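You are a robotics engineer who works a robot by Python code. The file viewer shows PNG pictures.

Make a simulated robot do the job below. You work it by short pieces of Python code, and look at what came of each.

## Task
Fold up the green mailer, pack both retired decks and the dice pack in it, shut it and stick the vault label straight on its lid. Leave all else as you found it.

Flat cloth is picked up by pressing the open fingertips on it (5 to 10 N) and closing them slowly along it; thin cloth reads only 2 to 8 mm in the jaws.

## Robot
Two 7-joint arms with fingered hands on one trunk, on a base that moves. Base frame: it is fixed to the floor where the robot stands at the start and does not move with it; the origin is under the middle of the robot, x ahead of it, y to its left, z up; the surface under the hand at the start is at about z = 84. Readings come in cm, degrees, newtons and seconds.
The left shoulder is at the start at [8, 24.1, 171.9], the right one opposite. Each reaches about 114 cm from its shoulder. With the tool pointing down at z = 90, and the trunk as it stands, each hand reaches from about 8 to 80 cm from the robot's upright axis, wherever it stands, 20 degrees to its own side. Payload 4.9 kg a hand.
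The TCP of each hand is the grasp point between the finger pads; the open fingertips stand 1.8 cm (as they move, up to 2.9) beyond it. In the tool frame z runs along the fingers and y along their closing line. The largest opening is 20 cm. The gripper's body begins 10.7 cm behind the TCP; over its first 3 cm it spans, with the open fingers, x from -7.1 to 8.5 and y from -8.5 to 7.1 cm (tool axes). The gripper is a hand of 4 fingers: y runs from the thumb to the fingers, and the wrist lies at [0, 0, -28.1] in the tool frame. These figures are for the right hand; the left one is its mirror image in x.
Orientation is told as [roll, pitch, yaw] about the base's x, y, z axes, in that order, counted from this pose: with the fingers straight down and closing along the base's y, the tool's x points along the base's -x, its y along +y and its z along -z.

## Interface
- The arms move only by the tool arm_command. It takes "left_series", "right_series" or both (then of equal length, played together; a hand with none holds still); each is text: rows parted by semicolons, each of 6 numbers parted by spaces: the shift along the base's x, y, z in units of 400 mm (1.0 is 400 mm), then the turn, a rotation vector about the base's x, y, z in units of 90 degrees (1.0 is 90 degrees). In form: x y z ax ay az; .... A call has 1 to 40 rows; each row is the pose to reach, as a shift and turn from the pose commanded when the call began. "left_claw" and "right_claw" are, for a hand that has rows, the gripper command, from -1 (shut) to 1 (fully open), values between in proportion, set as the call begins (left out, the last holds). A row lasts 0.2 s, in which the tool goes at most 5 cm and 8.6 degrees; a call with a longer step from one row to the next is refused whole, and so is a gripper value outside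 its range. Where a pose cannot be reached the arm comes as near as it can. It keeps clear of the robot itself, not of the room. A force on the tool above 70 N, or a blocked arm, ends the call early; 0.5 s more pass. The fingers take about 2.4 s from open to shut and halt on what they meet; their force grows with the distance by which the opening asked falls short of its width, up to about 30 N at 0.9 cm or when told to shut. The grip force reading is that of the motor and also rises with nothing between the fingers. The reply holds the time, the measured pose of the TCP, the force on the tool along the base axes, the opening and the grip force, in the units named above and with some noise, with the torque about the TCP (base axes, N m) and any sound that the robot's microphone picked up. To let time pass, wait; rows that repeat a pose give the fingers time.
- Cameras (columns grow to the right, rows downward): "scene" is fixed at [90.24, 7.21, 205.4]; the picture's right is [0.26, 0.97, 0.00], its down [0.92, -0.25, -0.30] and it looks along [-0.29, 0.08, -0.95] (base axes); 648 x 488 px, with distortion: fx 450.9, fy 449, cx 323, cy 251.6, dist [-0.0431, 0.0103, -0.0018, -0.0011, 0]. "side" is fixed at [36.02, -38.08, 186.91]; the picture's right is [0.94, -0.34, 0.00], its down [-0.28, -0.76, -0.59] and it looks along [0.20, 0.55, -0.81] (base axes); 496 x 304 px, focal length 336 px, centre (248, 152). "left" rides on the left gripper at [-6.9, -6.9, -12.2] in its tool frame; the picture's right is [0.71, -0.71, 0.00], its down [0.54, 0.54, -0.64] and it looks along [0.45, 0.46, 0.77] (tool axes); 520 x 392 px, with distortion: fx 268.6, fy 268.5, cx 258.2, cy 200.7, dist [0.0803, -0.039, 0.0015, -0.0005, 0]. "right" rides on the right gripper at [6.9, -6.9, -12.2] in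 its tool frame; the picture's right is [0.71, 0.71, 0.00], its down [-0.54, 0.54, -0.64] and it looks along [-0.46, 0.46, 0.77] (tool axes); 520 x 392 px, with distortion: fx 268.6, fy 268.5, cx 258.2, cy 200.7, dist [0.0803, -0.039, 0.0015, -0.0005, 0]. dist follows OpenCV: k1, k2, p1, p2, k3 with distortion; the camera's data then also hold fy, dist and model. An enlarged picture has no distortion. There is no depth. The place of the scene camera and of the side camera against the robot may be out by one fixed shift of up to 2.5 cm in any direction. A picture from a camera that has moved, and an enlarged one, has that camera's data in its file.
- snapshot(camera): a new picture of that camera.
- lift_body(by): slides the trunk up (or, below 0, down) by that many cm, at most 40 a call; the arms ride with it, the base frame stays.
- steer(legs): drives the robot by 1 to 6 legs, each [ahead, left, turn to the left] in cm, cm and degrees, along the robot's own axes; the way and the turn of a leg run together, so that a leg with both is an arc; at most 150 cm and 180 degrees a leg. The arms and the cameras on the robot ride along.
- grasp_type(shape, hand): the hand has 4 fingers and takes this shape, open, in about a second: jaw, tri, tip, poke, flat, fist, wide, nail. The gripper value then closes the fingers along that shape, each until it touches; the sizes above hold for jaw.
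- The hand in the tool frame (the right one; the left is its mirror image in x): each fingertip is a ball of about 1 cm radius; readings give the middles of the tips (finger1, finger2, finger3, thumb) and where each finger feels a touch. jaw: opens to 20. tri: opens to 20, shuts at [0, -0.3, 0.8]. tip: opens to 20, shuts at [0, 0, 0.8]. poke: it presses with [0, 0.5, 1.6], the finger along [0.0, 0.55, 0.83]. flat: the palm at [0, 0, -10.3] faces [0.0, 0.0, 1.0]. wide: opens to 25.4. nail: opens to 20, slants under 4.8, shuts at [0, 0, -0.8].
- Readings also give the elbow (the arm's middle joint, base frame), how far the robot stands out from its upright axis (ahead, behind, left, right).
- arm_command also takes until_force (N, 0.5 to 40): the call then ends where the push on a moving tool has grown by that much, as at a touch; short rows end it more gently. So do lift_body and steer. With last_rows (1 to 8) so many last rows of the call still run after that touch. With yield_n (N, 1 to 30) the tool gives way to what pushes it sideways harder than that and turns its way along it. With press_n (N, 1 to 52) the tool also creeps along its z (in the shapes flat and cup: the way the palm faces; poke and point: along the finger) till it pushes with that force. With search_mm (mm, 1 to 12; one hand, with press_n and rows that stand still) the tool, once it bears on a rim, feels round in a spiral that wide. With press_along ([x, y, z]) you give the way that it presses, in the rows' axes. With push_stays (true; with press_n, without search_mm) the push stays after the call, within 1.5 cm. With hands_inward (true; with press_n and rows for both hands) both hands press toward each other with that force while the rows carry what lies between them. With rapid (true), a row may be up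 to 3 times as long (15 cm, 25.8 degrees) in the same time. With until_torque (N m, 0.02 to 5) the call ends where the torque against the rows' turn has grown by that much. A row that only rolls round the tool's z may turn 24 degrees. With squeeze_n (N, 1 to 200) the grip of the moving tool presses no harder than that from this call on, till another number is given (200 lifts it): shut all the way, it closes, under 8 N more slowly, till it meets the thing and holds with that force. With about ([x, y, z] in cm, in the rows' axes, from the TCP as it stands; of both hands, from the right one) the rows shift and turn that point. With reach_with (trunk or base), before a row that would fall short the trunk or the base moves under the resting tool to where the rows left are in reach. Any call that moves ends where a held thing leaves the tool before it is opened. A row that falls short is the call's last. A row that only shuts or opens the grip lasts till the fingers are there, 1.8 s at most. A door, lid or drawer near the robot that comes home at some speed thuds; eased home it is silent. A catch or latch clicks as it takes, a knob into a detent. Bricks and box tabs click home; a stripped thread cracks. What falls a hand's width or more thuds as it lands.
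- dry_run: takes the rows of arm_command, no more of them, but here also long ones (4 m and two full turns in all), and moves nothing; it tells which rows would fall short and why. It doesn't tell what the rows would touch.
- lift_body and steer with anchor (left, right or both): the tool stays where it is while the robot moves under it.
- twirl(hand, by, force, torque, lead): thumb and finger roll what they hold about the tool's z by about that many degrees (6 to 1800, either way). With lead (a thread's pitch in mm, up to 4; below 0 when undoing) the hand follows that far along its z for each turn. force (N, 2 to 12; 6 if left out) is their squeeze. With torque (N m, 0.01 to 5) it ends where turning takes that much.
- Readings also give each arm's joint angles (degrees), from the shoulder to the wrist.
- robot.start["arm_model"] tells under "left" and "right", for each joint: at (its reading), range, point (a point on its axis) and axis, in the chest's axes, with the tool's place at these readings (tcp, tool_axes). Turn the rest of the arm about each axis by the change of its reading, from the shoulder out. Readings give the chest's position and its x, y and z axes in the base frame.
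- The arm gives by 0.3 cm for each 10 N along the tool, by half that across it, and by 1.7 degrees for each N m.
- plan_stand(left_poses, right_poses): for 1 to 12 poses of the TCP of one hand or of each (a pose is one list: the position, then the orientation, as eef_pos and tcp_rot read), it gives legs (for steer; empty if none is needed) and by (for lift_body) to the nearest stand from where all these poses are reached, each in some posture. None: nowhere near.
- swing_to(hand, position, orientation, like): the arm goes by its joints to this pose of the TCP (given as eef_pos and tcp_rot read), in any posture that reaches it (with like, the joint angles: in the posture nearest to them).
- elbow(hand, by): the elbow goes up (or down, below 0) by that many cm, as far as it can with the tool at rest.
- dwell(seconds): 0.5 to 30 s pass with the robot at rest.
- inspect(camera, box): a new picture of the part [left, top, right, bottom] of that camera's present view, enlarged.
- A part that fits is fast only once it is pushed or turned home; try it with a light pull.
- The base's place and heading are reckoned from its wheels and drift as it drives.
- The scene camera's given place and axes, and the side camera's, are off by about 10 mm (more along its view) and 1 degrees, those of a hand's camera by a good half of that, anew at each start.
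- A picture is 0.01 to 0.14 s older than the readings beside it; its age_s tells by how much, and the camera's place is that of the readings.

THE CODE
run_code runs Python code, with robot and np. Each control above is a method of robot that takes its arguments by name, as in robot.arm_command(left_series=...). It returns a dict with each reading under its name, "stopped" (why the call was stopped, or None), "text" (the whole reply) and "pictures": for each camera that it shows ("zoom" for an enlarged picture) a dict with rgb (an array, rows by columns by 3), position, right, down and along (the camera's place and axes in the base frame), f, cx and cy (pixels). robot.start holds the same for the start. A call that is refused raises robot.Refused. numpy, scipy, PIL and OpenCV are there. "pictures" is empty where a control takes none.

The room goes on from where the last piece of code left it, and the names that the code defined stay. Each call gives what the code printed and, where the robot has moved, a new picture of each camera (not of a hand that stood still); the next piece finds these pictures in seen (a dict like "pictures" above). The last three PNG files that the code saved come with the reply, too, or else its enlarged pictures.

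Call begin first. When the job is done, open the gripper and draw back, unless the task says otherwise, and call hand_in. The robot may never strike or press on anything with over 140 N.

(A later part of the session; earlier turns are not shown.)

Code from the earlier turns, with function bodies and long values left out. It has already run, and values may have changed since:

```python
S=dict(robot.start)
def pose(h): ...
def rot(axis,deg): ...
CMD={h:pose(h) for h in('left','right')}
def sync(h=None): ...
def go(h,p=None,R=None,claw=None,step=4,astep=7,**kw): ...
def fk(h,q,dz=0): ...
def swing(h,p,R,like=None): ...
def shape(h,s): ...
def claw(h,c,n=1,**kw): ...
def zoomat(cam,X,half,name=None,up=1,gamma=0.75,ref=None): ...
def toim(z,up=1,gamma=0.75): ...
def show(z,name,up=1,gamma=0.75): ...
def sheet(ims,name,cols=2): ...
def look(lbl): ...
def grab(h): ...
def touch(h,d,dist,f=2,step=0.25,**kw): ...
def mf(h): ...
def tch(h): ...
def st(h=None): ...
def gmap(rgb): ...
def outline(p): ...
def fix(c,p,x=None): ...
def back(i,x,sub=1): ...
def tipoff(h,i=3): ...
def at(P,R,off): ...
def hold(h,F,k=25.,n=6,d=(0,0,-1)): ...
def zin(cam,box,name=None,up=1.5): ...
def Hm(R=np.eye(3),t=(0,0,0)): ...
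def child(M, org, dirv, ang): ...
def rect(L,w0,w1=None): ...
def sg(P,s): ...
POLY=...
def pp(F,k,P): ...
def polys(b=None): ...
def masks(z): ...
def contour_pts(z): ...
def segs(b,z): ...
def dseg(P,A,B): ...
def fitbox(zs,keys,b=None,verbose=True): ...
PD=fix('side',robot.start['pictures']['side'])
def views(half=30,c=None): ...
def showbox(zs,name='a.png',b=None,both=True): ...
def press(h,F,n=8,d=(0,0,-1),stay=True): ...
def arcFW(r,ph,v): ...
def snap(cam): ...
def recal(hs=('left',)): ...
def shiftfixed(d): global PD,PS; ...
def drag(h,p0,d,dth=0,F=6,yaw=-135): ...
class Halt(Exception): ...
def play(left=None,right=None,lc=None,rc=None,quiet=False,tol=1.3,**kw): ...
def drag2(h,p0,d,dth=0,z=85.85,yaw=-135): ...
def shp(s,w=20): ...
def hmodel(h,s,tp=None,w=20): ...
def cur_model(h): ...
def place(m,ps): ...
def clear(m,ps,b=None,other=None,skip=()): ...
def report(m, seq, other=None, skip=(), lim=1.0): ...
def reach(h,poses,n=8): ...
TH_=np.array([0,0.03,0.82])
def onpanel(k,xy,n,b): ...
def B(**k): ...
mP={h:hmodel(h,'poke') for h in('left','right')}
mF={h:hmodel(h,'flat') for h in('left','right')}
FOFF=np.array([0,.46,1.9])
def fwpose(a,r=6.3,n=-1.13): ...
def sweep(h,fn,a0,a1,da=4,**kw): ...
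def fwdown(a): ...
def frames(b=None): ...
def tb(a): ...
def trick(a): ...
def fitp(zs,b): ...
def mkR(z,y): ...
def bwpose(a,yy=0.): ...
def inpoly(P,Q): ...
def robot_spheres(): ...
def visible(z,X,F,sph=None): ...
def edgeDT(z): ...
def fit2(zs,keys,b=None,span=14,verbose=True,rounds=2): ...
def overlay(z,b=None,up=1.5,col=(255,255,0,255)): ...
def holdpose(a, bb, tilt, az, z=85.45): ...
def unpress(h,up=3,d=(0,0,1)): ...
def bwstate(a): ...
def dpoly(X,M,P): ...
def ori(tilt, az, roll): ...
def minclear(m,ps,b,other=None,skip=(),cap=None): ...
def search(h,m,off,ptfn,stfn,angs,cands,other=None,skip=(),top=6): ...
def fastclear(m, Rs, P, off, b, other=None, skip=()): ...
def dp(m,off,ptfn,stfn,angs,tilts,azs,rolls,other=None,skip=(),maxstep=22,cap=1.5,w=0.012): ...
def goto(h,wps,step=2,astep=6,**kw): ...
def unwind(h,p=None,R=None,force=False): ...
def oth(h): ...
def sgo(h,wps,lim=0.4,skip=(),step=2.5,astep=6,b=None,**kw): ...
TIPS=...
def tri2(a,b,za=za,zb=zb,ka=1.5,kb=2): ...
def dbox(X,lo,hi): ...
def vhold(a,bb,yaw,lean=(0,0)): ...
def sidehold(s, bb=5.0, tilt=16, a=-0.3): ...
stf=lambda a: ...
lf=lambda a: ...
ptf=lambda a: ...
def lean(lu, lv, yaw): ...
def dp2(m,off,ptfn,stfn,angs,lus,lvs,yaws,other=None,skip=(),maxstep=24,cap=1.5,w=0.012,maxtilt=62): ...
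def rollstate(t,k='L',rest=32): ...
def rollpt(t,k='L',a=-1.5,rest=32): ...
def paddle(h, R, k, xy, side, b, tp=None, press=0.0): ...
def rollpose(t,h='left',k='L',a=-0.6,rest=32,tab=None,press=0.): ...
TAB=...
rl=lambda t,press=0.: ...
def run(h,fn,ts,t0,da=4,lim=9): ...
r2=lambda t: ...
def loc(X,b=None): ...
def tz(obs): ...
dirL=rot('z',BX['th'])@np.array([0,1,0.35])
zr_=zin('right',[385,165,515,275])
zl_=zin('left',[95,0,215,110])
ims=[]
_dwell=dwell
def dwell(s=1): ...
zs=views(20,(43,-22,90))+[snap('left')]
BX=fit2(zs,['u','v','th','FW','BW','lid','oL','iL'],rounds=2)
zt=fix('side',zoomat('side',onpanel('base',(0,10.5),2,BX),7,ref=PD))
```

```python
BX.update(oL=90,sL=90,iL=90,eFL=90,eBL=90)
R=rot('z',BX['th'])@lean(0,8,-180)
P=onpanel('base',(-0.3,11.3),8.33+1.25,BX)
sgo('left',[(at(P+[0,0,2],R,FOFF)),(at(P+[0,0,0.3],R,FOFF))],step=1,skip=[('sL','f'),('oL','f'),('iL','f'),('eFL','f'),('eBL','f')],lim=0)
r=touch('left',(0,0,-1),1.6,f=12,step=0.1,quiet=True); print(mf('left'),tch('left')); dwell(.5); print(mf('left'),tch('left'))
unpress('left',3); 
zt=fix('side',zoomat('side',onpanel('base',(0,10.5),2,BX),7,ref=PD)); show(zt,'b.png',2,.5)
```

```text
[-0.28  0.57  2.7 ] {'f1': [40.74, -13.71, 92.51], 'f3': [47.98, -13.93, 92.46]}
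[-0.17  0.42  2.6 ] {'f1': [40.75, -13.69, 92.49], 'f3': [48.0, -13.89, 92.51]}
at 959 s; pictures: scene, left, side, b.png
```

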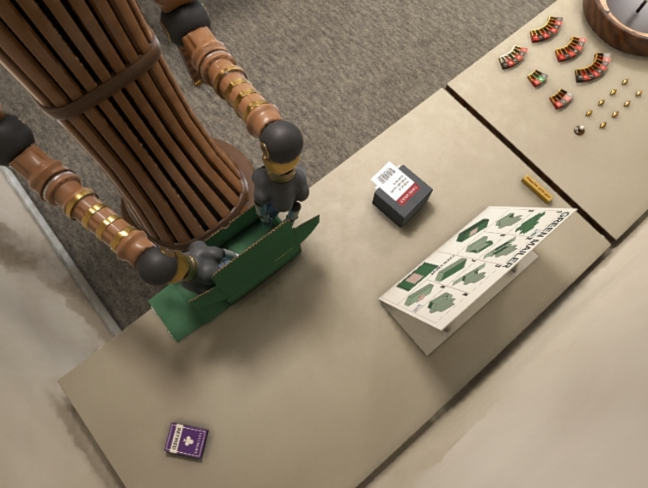

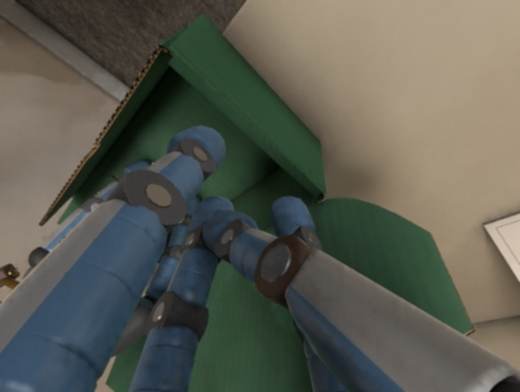

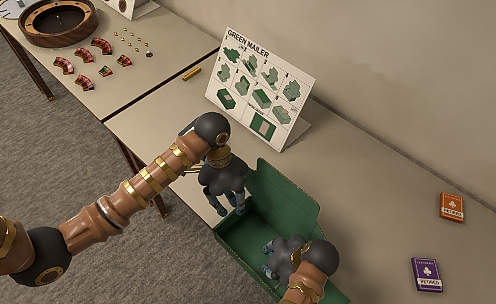

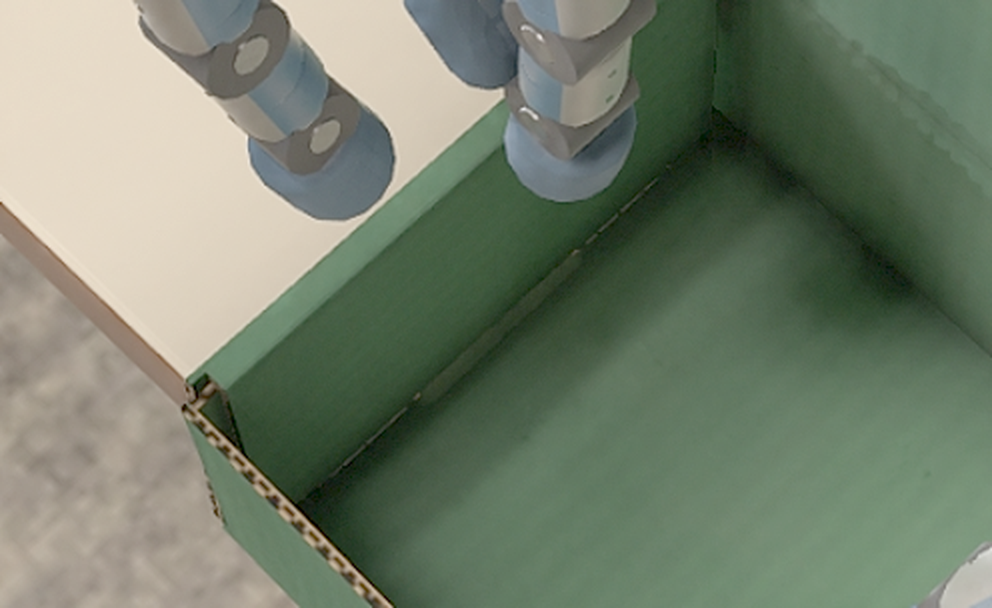

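```python
sgo('left',[(CMD['left'][0]+[-3,6,3],None)])
unpress('right',2)
sgo('right',[(CMD['right'][0]+[-0.5,0,8],None),(CMD['right'][0]+[-8,-14,12],ori(35,-120,0))],lim=0); shape('right','poke')
hp=sidehold(1,bb=4.6,tilt=19); report(mF['left'],[(hp,BX)],skip=TIPS,lim=2)
sgo('left',[(hp[0]+[-0.5,0,11],hp[1])]); shape('left','flat'); sgo('left',[(hp[0]+[0,0,0.25],hp[1])],skip=TIPS,lim=0.1,step=1.5); press('left',20); st()
zs=views(24,(44,-28,90)); BX=fit2(zs,['u','v','th','FW','BW','lid','dR','eFR','eBR'],rounds=1); showbox(zs,both=False)
ptf=lambda x:onpanel('dR',(5.8,9.5),1.13,B(dR=13))+np.array([x,0,0])
stf=lambda x:B(dR=13-max(x,0)*4.2,lid=BX['lid']-max(x,0)*1.9,BW=BX['BW']-min(max(x,0)*1.5,5))
fd=dp2(mP['right'],TH_,ptf,stf,[-1.5,0,3,7.3],range(-45,-9,7),range(-45,-9,7),range(-120,31,15),oth('right'),skip=[('dR','thT'),('dR','thd')])
reach('right',[fd(x) for x in(-1.5,3,7.3)])
```

```text
{'FW': (1.4, 'f1p', 0), 'lid': (1.3, 'palm', 0), 'eFL': (0.7, 'thp', 0), 'eBL': (0.8, 'thp', 0), 'dL': (1.3, 'palm', 0), 'oL': (-0.6, 'thp', 0), 'sL': (-0.9, 'thp', 0), 'iL': (-0.9, 'thp', 0)}
Traceback (most recent call last):
  File "code97", line 6, in <module>
    sgo('left',[(hp[0]+[-0.5,0,11],hp[1])]); shape('left','flat'); sgo('left',[(hp[0]+[0,0,0.25],hp[1])],skip=TIPS,lim=0.1,step=1.5); press('left',20); st()
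                                                                   ~~~^^^^^^^^^^^^^^^^^^^^^^^^^^^^^^^^^^^^^^^^^^^^^^^^^^^^^^^^^^^^^^
  File "code66", line 8, in sgo
    if w[0]<min(lim,c0-0.15): raise Halt('path not clear %s'%(w,))
                              ^^^^^^^^^^^^^^^^^^^^^^^^^^^^^^^^^^^^
Halt: path not clear (-0.7, 'sL', 'thp', 10, 11)
at 968 s; pictures: scene, right, left, side
```

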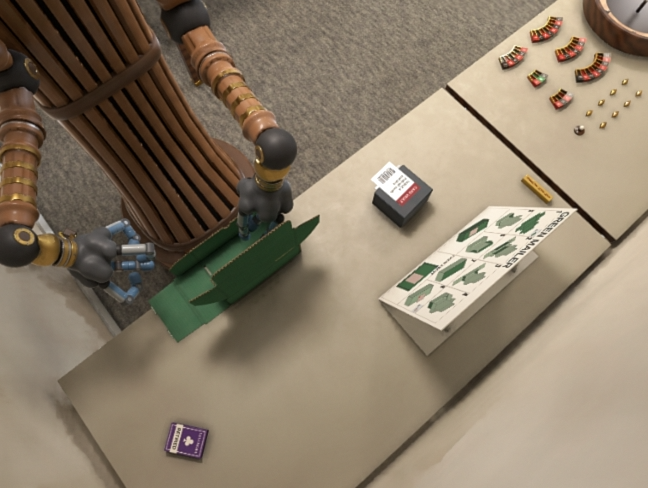

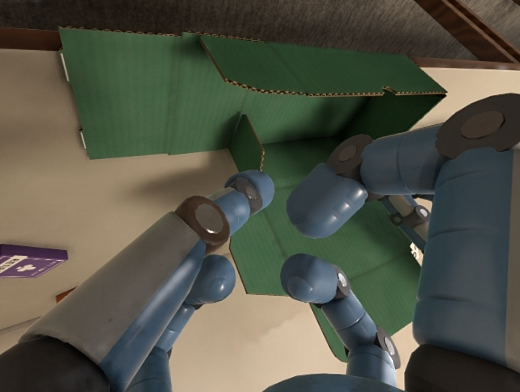

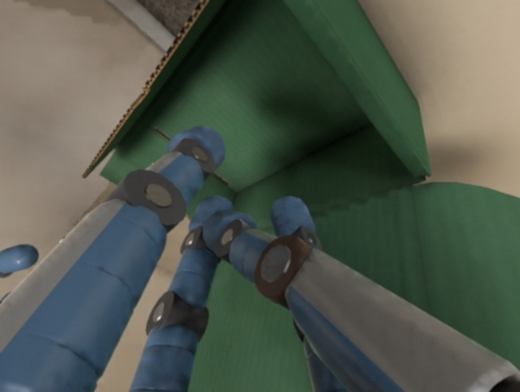

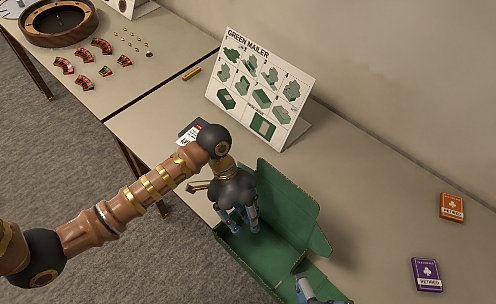

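```python
for bb,tl in((1.3,28),(2,25),(0.8,28)):
    hp=sidehold(1,bb=bb,tilt=tl); report(mF['left'],[(hp,BX)],skip=TIPS,lim=1.5)
hp=sidehold(1,bb=1.0,tilt=27)
sgo('left',[(hp[0]+[-0.3,0,9],hp[1]),(hp[0]+[0,0,0.25],hp[1])],skip=TIPS,lim=0.1,step=1.5); press('left',20); st()
zs=views(24,(44,-28,90)); BX=fit2(zs,['u','v','th','FW','BW','lid','dR','eFR','eBR'],rounds=1); showbox(zs,both=False)
ptf=lambda x:onpanel('dR',(5.8,9.5),1.13,B(dR=13))+np.array([x,0,0])
stf=lambda x:B(dR=13-max(x,0)*4.2,lid=BX['lid']-max(x,0)*1.9,BW=BX['BW']-min(max(x,0)*1.5,5))
fd=dp2(mP['right'],TH_,ptf,stf,[-1.5,0,3,7.3],range(-45,-9,7),range(-45,-9,7),range(-120,31,15),oth('right'),skip=[('dR','thT'),('dR','thd')])
reach('right',[fd(x) for x in(-1.5,3,7.3)])
```

```text
{'FW': (1.4, 'f1p', 0), 'lid': (1.2, 'palm', 0), 'eFL': (0.8, 'thp', 0), 'eBL': (1.0, 'thp', 0), 'oL': (-0.5, 'thp', 0), 'sL': (-0.9, 'thp', 0), 'iL': (-0.9, 'thp', 0)}
{'FW': (1.4, 'f1p', 0), 'lid': (1.2, 'palm', 0), 'eFL': (1.0, 'thp', 0), 'eBL': (1.2, 'thp', 0), 'oL': (-0.3, 'thp', 0), 'sL': (-0.5, 'thp', 0), 'iL': (-0.5, 'thp', 0)}
{'FW': (1.4, 'f1p', 0), 'lid': (1.2, 'palm', 0), 'eFL': (1.0, 'thp', 0), 'eBL': (1.2, 'thp', 0), 'oL': (-0.4, 'thp', 0), 'sL': (-0.5, 'thp', 0), 'iL': (-0.5, 'thp', 0)}
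Traceback (most recent call last):
  File "code98", line 5, in <module>
    sgo('left',[(hp[0]+[-0.3,0,9],hp[1]),(hp[0]+[0,0,0.25],hp[1])],skip=TIPS,lim=0.1,step=1.5); press('left',20); st()
    ~~~^^^^^^^^^^^^^^^^^^^^^^^^^^^^^^^^^^^^^^^^^^^^^^^^^^^^^^^^^^^^^^^^^^^^^^^^^^^^^^^^^^^^^^^
  File "code66", line 8, in sgo
    if w[0]<min(lim,c0-0.15): raise Halt('path not clear %s'%(w,))
                              ^^^^^^^^^^^^^^^^^^^^^^^^^^^^^^^^^^^^
Halt: path not clear (-0.2, 'sL', 'thp', 13, 14)
at 968 s; pictures: none, as the robot has not moved
```

```python
rr=lambda t,press=0.:rollpose(t,h='right',k='R',a=np.interp(t,[30,90,200],[-2.5,-1,-0.3]),tab=TAB,press=press)
Bdone=lambda t:dict(rollstate(t,'R'),eFR=90,dR=0)
push=[place(mF['right'],rr(t)) for t in(190,205,220,237,254)]
out=[]
for bb in np.arange(-1,6.1,0.5):
    for tl in range(6,34,3):
        hp=sidehold(1,bb=bb,tilt=tl); c=minclear(mF['left'],hp,BX,None,TIPS)
        if c[0]<0.35: continue
        X,_=place(mF['left'],hp)
        d=min((np.linalg.norm(X[:,None,:3]-Y[None,:,:3],axis=-1)-X[:,None,3]-Y[None,:,3]).min() for Y,_ in push)
        out.append((round(d,2),bb,tl,c))
for o in sorted(out)[::-1][:8]: print(o)
```

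```text
(np.float64(-0.89), np.float64(3.5), 15, (0.4, 'sL', 'thp'))
(np.float64(-1.0), np.float64(5.0), 9, (0.4, 'sL', 'thp'))
(np.float64(-1.03), np.float64(2.5), 18, (0.5, 'sL', 'thp'))
(np.float64(-1.15), np.float64(1.5), 21, (0.5, 'sL', 'thp'))
(np.float64(-1.18), np.float64(4.0), 12, (0.6, 'sL', 'thp'))
(np.float64(-1.25), np.float64(5.5), 6, (0.5, 'sL', 'thp'))
(np.float64(-1.25), np.float64(0.5), 24, (0.4, 'sL', 'thp'))
(np.float64(-1.34), np.float64(3.0), 15, (0.7, 'sL', 'thp'))
at 968 s; pictures: none, as the robot has not moved
```

```python
hp=sidehold(1,bb=3.2,tilt=15)
sgo('left',[(hp[0]+[-0.3,0,9],hp[1]),(hp[0]+[0,0,0.25],hp[1])],skip=TIPS,lim=0.1,step=1.5); press('left',20); st()
zs=views(24,(44,-28,90)); BX=fit2(zs,['u','v','th','FW','BW','lid','dR','eFR','eBR'],rounds=1); showbox(zs,both=False)
ptf=lambda x:onpanel('dR',(5.8,9.5),1.13,B(dR=13))+np.array([x,0,0])
stf=lambda x:B(dR=13-max(x,0)*4.2,lid=BX['lid']-max(x,0)*1.9,BW=BX['BW']-min(max(x,0)*1.5,5))
fd=dp2(mP['right'],TH_,ptf,stf,[-1.5,0,3,7.3],range(-45,-9,7),range(-45,-9,7),range(-120,31,15),oth('right'),skip=[('dR','thT'),('dR','thd')])
reach('right',[fd(x) for x in(-1.5,3,7.3)])
```

```text
L p [ 44.25 -21.22  87.13] rpy [ 15.5   0.4 178.7] F [-1.49  2.44 17.91] w 19.52 gf 0.1 elb [  4.  -6. 122.] q [-34   8  24  77  12 -82 -82] {'f1': [40.58, -21.92, 84.19], 'f3': [47.73, -21.92, 84.39]}
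R p [ 35.84 -46.02 101.09] rpy [ 34.9  -0.  -30.1] F [-0.09 -0.24  0.05] w 0.0 gf 0.1 elb [-10. -42. 122.] q [ 45 -16 -22 114  29 -94 -81] 
fit {'u': 44.4, 'v': -25.3, 'th': -1.3, 'FW': 87.9, 'BW': 86.5, 'lid': 2.0, 'dR': 13.8, 'eFR': -1.4, 'eBR': 88.6} inl 0.77
-1.5 (-45, -38, -120) (3.1, 'dR', 'f2d')
0 (-45, -38, -120) (2.4, 'dR', 'f2T')
3 (-45, -38, -120) (2.8, 'dR', 'f2d')
7.3 (-45, -38, -120) (3.2, 'dR', 'thm')
right (row,err,q4,q6,q7,col,elbow v) [(0, np.float64(0.0), 101, -59, 0, 22, -48), (1, np.float64(0.0), 96, -57, 1, 24, -49), (2, np.float64(0.0), 90, -56, 3, 27, -50)]
at 972 s; pictures: scene, left, side, a.png
```

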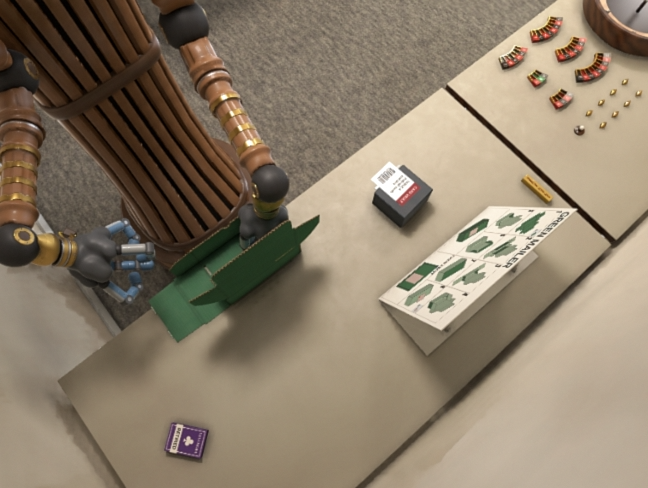

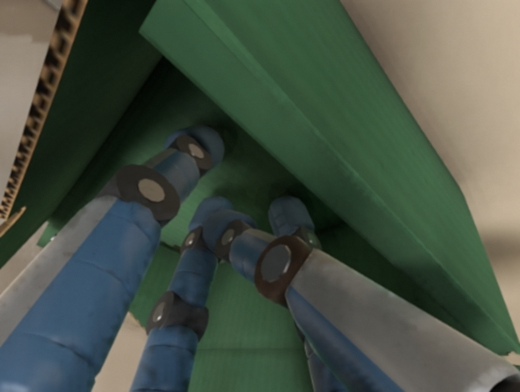

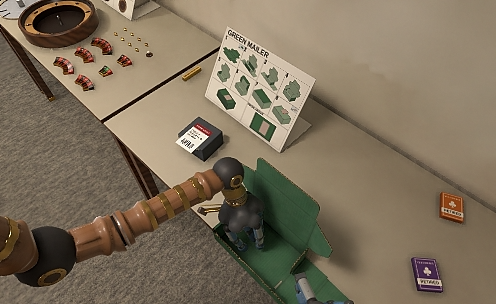

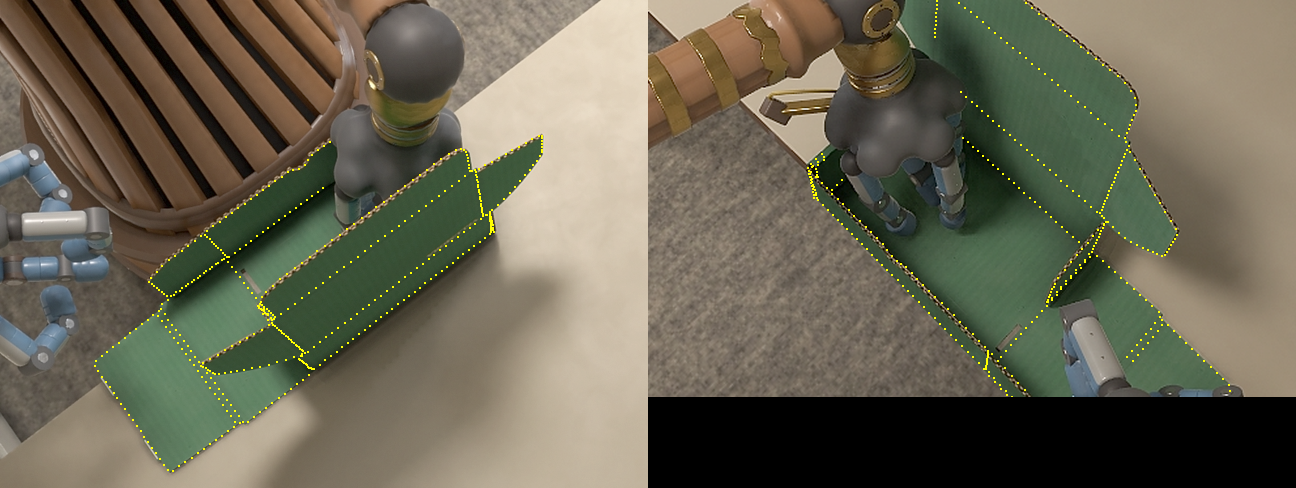

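```python
import inspect as _insp
names=[k for k,v in globals().items() if callable(v) and getattr(v,'__module__',None) in ('__main__',None,'builtins') and hasattr(v,'__code__')]
print(BX)
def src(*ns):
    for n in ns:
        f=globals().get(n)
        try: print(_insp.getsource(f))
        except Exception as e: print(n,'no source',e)
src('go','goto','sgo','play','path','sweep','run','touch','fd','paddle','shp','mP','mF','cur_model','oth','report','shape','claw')
```

```text
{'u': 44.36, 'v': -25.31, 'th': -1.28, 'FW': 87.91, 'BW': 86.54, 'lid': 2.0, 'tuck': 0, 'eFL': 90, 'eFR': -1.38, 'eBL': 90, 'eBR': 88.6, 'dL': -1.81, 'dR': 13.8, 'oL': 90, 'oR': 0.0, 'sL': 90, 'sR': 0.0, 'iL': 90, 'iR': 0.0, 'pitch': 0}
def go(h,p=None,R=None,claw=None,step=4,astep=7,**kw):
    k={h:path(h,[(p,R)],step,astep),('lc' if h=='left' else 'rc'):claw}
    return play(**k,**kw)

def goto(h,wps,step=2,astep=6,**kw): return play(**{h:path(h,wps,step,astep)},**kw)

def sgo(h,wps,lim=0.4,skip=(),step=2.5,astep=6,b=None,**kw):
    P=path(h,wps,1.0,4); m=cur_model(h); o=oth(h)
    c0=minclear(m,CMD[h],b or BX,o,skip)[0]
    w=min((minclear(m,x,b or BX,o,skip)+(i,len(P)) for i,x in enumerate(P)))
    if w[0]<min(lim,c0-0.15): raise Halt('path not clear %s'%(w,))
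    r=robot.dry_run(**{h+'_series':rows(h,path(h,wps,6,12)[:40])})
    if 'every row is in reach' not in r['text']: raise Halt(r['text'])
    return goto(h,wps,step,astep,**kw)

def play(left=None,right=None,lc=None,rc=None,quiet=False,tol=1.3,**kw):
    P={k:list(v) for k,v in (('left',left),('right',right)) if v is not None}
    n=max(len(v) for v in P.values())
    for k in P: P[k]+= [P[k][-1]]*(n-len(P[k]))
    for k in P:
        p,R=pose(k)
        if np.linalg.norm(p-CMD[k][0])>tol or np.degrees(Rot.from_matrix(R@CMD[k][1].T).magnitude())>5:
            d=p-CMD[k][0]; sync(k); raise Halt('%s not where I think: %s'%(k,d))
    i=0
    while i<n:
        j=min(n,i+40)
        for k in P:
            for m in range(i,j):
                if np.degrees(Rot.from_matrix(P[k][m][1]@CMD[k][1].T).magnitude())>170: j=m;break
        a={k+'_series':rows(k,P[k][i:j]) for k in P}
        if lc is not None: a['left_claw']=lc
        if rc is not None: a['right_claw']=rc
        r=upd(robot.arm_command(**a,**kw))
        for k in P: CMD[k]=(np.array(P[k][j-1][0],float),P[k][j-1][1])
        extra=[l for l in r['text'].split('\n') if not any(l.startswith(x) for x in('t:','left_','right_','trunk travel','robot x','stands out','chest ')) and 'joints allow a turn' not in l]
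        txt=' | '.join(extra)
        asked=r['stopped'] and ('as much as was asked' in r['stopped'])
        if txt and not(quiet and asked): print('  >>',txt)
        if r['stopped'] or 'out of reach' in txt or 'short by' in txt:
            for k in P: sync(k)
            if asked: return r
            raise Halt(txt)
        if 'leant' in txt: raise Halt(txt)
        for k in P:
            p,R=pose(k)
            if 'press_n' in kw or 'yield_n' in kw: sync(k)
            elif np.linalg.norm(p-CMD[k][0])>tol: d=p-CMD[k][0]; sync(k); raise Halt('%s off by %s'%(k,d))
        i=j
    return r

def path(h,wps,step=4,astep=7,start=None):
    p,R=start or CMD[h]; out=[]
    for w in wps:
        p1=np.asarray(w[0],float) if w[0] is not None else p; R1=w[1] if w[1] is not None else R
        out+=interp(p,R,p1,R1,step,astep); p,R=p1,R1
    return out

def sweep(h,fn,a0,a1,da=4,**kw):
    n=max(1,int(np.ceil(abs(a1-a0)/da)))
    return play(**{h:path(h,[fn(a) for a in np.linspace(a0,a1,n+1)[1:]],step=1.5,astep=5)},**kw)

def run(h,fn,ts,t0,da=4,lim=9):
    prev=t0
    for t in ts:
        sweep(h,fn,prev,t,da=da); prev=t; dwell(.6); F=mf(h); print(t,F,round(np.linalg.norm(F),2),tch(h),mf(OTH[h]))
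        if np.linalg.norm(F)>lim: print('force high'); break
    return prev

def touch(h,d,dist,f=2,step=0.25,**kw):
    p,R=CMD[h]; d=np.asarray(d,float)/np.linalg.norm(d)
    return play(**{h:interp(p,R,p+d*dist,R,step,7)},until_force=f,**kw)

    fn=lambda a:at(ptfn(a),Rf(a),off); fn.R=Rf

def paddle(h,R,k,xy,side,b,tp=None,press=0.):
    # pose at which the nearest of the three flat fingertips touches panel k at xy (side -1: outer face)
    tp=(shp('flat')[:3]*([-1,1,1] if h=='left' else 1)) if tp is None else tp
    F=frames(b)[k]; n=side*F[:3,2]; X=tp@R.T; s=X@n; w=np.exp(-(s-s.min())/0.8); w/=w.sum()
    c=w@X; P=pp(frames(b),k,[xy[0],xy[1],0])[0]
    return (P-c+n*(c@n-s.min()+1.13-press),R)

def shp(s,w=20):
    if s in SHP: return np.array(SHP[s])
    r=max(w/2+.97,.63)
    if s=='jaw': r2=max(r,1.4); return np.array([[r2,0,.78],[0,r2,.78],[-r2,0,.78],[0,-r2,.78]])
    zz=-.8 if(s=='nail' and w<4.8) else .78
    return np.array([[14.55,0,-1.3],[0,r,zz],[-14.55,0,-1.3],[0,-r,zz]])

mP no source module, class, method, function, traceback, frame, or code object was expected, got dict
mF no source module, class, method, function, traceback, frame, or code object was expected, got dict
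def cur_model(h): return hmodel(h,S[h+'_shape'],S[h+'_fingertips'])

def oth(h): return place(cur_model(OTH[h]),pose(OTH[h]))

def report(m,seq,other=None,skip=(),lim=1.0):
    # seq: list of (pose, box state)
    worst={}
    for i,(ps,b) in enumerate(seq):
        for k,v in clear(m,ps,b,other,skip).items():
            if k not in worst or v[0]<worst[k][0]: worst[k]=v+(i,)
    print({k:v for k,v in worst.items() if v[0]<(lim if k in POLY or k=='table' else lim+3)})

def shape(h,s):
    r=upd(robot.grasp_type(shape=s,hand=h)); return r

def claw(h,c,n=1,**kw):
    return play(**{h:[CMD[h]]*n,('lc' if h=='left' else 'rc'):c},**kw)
at 972 s; pictures: none, as the robot has not moved
```

```python
print(pose('right')[0],pose('left')[0],S['left_shape'],S['right_shape'])
for x in (-1.5,0,2,4,6,7.3):
    p,R=fd(x); print(x,np.round(p,1),np.round(p+R@TH_,1),minclear(cur_model('right'),(p,R),BX,oth('right'),skip=[('dR','')]))
print(TIPS,TH_,FOFF)
zs=views(26); showbox(zs)
```

```text
[ 35.84 -46.02 101.09] [ 44.25 -21.22  87.13] flat poke
-1.5 [ 47.8 -41.8 102.1] [ 48.3 -41.4 101.7] (5.5, 'lid', 'thT')
0 [ 49.3 -41.8 102.1] [ 49.8 -41.4 101.7] (4.7, 'lid', 'thT')
2 [ 51.3 -41.8 102.1] [ 51.8 -41.4 101.7] (4.0, 'lid', 'f1d')
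4 [ 53.3 -41.8 102.1] [ 53.8 -41.4 101.7] (3.4, 'lid', 'f1d')
6 [ 55.3 -41.8 102.1] [ 55.8 -41.4 101.7] (3.3, 'tuck', 'f1m')
7.3 [ 56.6 -41.8 102.1] [ 57.1 -41.4 101.7] (3.5, 'tuck', 'f1m')
[('base', 'f1T'), ('base', 'f3T'), ('base', 'f2T'), ('base', 'f1d'), ('base', 'f3d'), ('base', 'f2d'), ('table', 'f1T'), ('table', 'f3T'), ('table', 'f2T'), ('table', 'f1d'), ('table', 'f3d'), ('table', 'f2d')] [0.   0.03 0.82] [0.   0.46 1.9 ]
at 972 s; pictures: a.png
```

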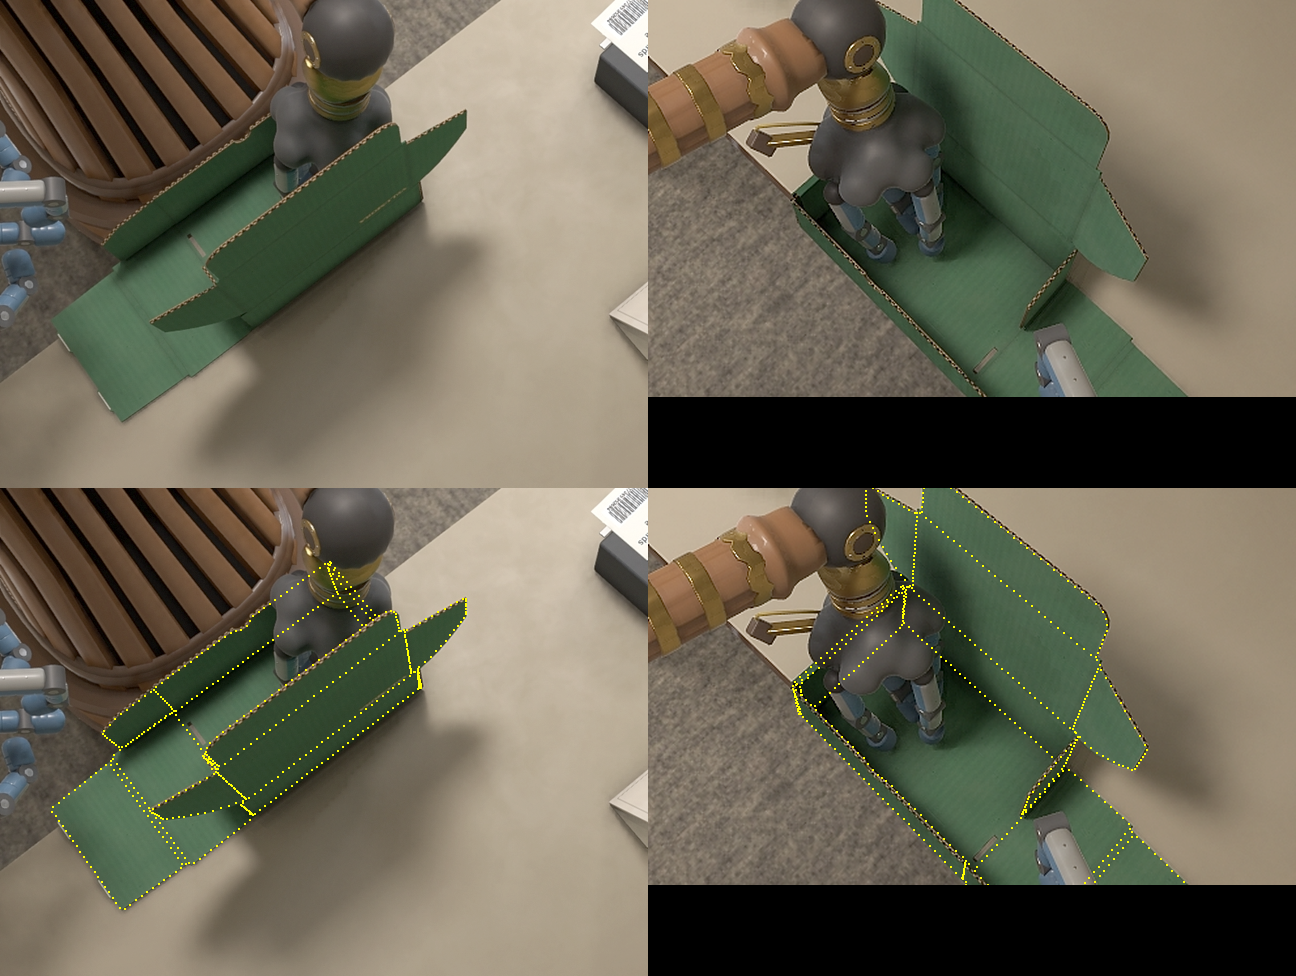

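```python
sgo('right',[fd(-1.5)])
t=run('right',fd,[1,2.5,4,5.5,6.5],-1.5,da=0.7,lim=4)
zs=views(26); b=fit2(zs,['dR','lid','BW']); showbox(zs,b=b)
```

```text
1 [-0.94  0.36  0.37] 1.08 {'th': [51.67, -41.4, 101.57]} [-2.54  1.1  21.08]
2.5 [-0.58  0.42 -0.07] 0.72 {'th': [52.9, -41.36, 101.52]} [-1.17  1.47 18.46]
4 [-0.69 -0.1  -0.15] 0.71 {'th': [54.5, -41.12, 101.57]} [-1.96  2.62 19.06]
5.5 [-1.32 -0.39  0.49] 1.46 {'th': [55.86, -40.4, 101.76]} [-1.13  2.85 18.75]
6.5 [-1.75 -0.83 -0.5 ] 2.0 {'th': [56.79, -40.38, 101.57]} [-0.74  2.05 20.24]
fit {'dR': 41.4, 'lid': -13.0, 'BW': 84.5} inl 0.7
at 984 s; pictures: scene, right, side, a.png
```

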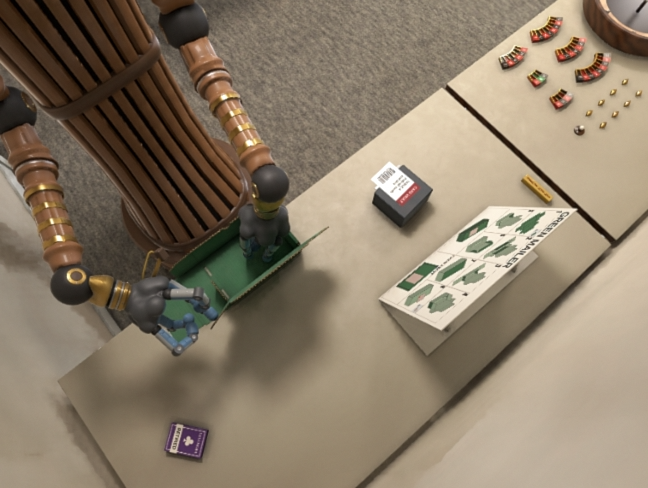

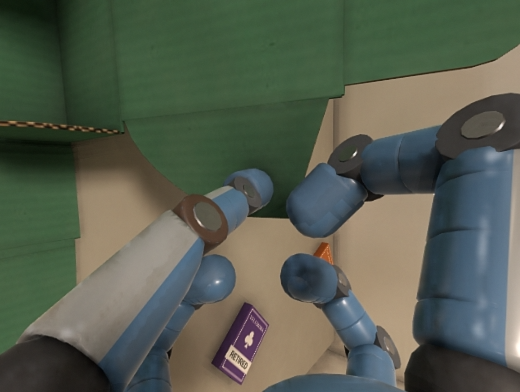

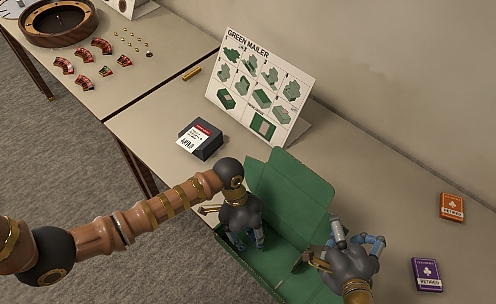

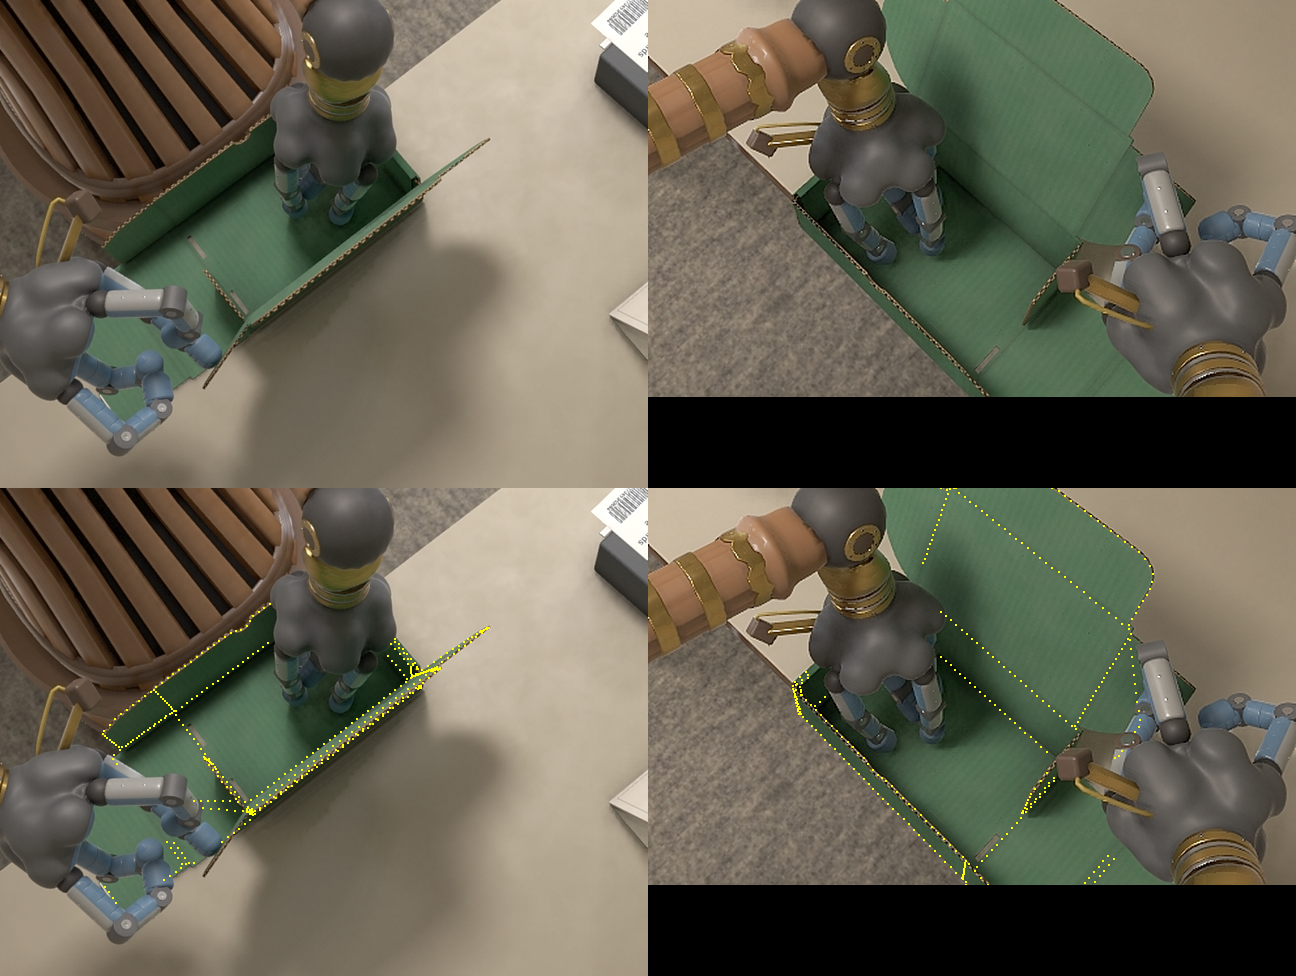

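```python
sweep('right',fd,6.5,-1.5,da=1)
go('right',np.array([40,-47,103.]),step=2.5)
zs=views(26); b=fit2(zs,['dR','lid','BW'],B(dR=0)); showbox(zs,b=b)
```

```text
fit {'dR': -4.5, 'lid': 0.7, 'BW': 82.8} inl 0.7
at 987 s; pictures: scene, right, left, side, a.png
```

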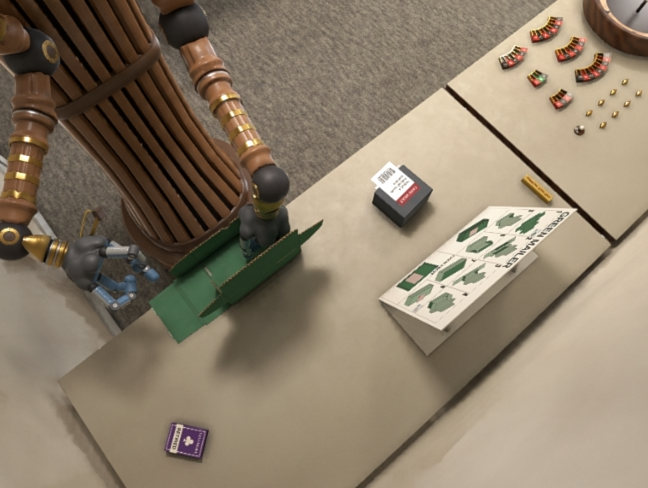

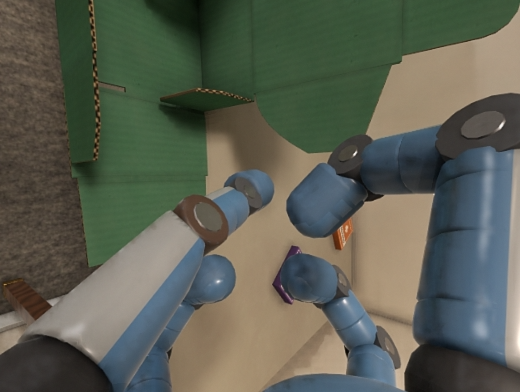

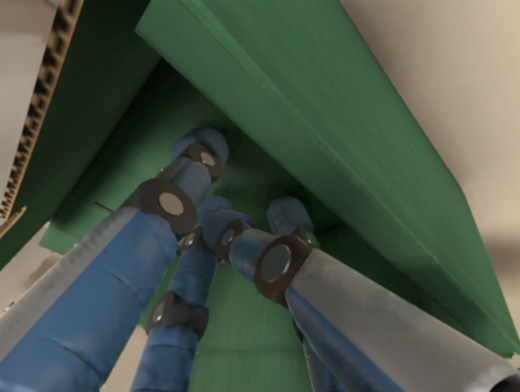

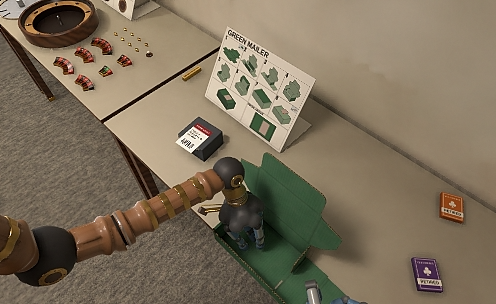

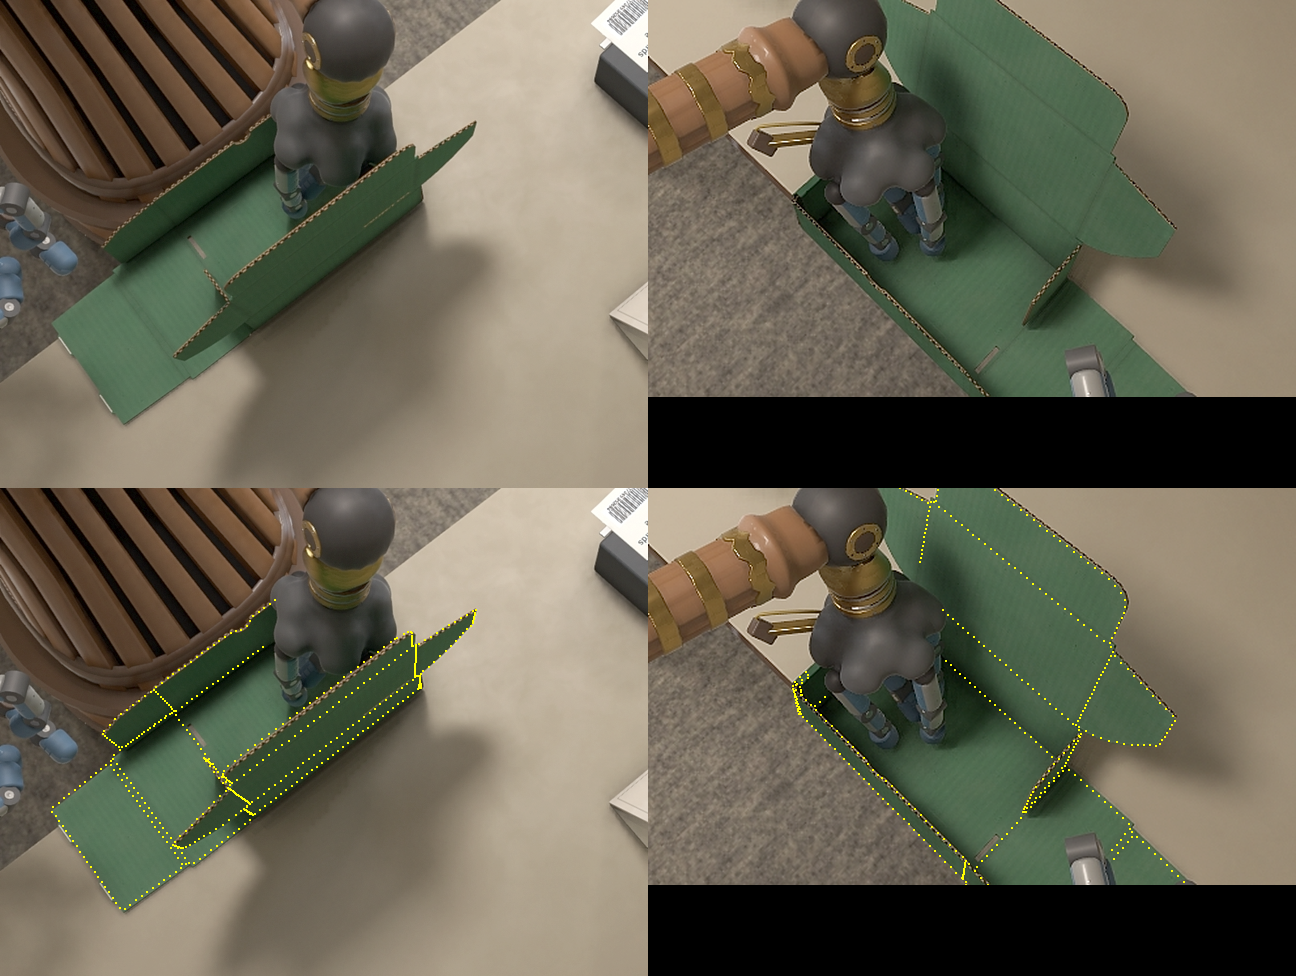

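```python
print({k:np.round(np.array(v),2).tolist() for k,v in POLY.items() if k in('eBR','eFR','iR','oR','sR','dR','tuck','lid','BW','FW')})
r=snap('right')
zs3=zs+[r]
b=fit2(zs3,['dR','lid','BW','eBR','FW','eFR'],b)
z=zin('right',(60,0,300,180))
z=fix('right',z) if 'fixed' not in z else z
show(z,'b.png')
showbox([r],b=b)
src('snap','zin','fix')
```

```text
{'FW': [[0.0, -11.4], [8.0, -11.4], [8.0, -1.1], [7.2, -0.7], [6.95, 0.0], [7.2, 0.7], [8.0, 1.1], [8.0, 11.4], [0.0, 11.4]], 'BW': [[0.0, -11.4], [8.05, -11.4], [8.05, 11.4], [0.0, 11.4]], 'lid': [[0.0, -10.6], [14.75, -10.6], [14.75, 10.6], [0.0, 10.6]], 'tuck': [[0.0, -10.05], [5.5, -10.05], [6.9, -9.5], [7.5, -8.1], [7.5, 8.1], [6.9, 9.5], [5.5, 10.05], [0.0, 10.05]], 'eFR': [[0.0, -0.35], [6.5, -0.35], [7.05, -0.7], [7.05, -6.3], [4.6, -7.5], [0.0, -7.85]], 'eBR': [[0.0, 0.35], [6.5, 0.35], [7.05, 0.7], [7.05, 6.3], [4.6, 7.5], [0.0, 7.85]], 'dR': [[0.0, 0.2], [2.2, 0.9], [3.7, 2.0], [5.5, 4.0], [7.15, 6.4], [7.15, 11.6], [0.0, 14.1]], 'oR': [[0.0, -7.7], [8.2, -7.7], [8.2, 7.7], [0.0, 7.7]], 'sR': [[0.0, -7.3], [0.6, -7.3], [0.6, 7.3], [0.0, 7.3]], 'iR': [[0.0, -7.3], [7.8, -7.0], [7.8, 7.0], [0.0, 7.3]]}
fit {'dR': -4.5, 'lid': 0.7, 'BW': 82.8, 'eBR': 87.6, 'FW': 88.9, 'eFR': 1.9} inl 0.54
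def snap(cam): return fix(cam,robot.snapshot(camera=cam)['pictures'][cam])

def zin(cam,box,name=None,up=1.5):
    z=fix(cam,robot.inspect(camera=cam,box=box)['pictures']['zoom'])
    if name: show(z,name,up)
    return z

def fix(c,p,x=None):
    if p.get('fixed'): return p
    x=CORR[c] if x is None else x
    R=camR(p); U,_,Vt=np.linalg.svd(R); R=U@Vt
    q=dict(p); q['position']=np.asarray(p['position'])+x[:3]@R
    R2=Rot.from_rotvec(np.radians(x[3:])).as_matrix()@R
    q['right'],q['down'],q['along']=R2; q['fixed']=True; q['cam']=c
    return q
at 987 s; pictures: b.png, a.png
```

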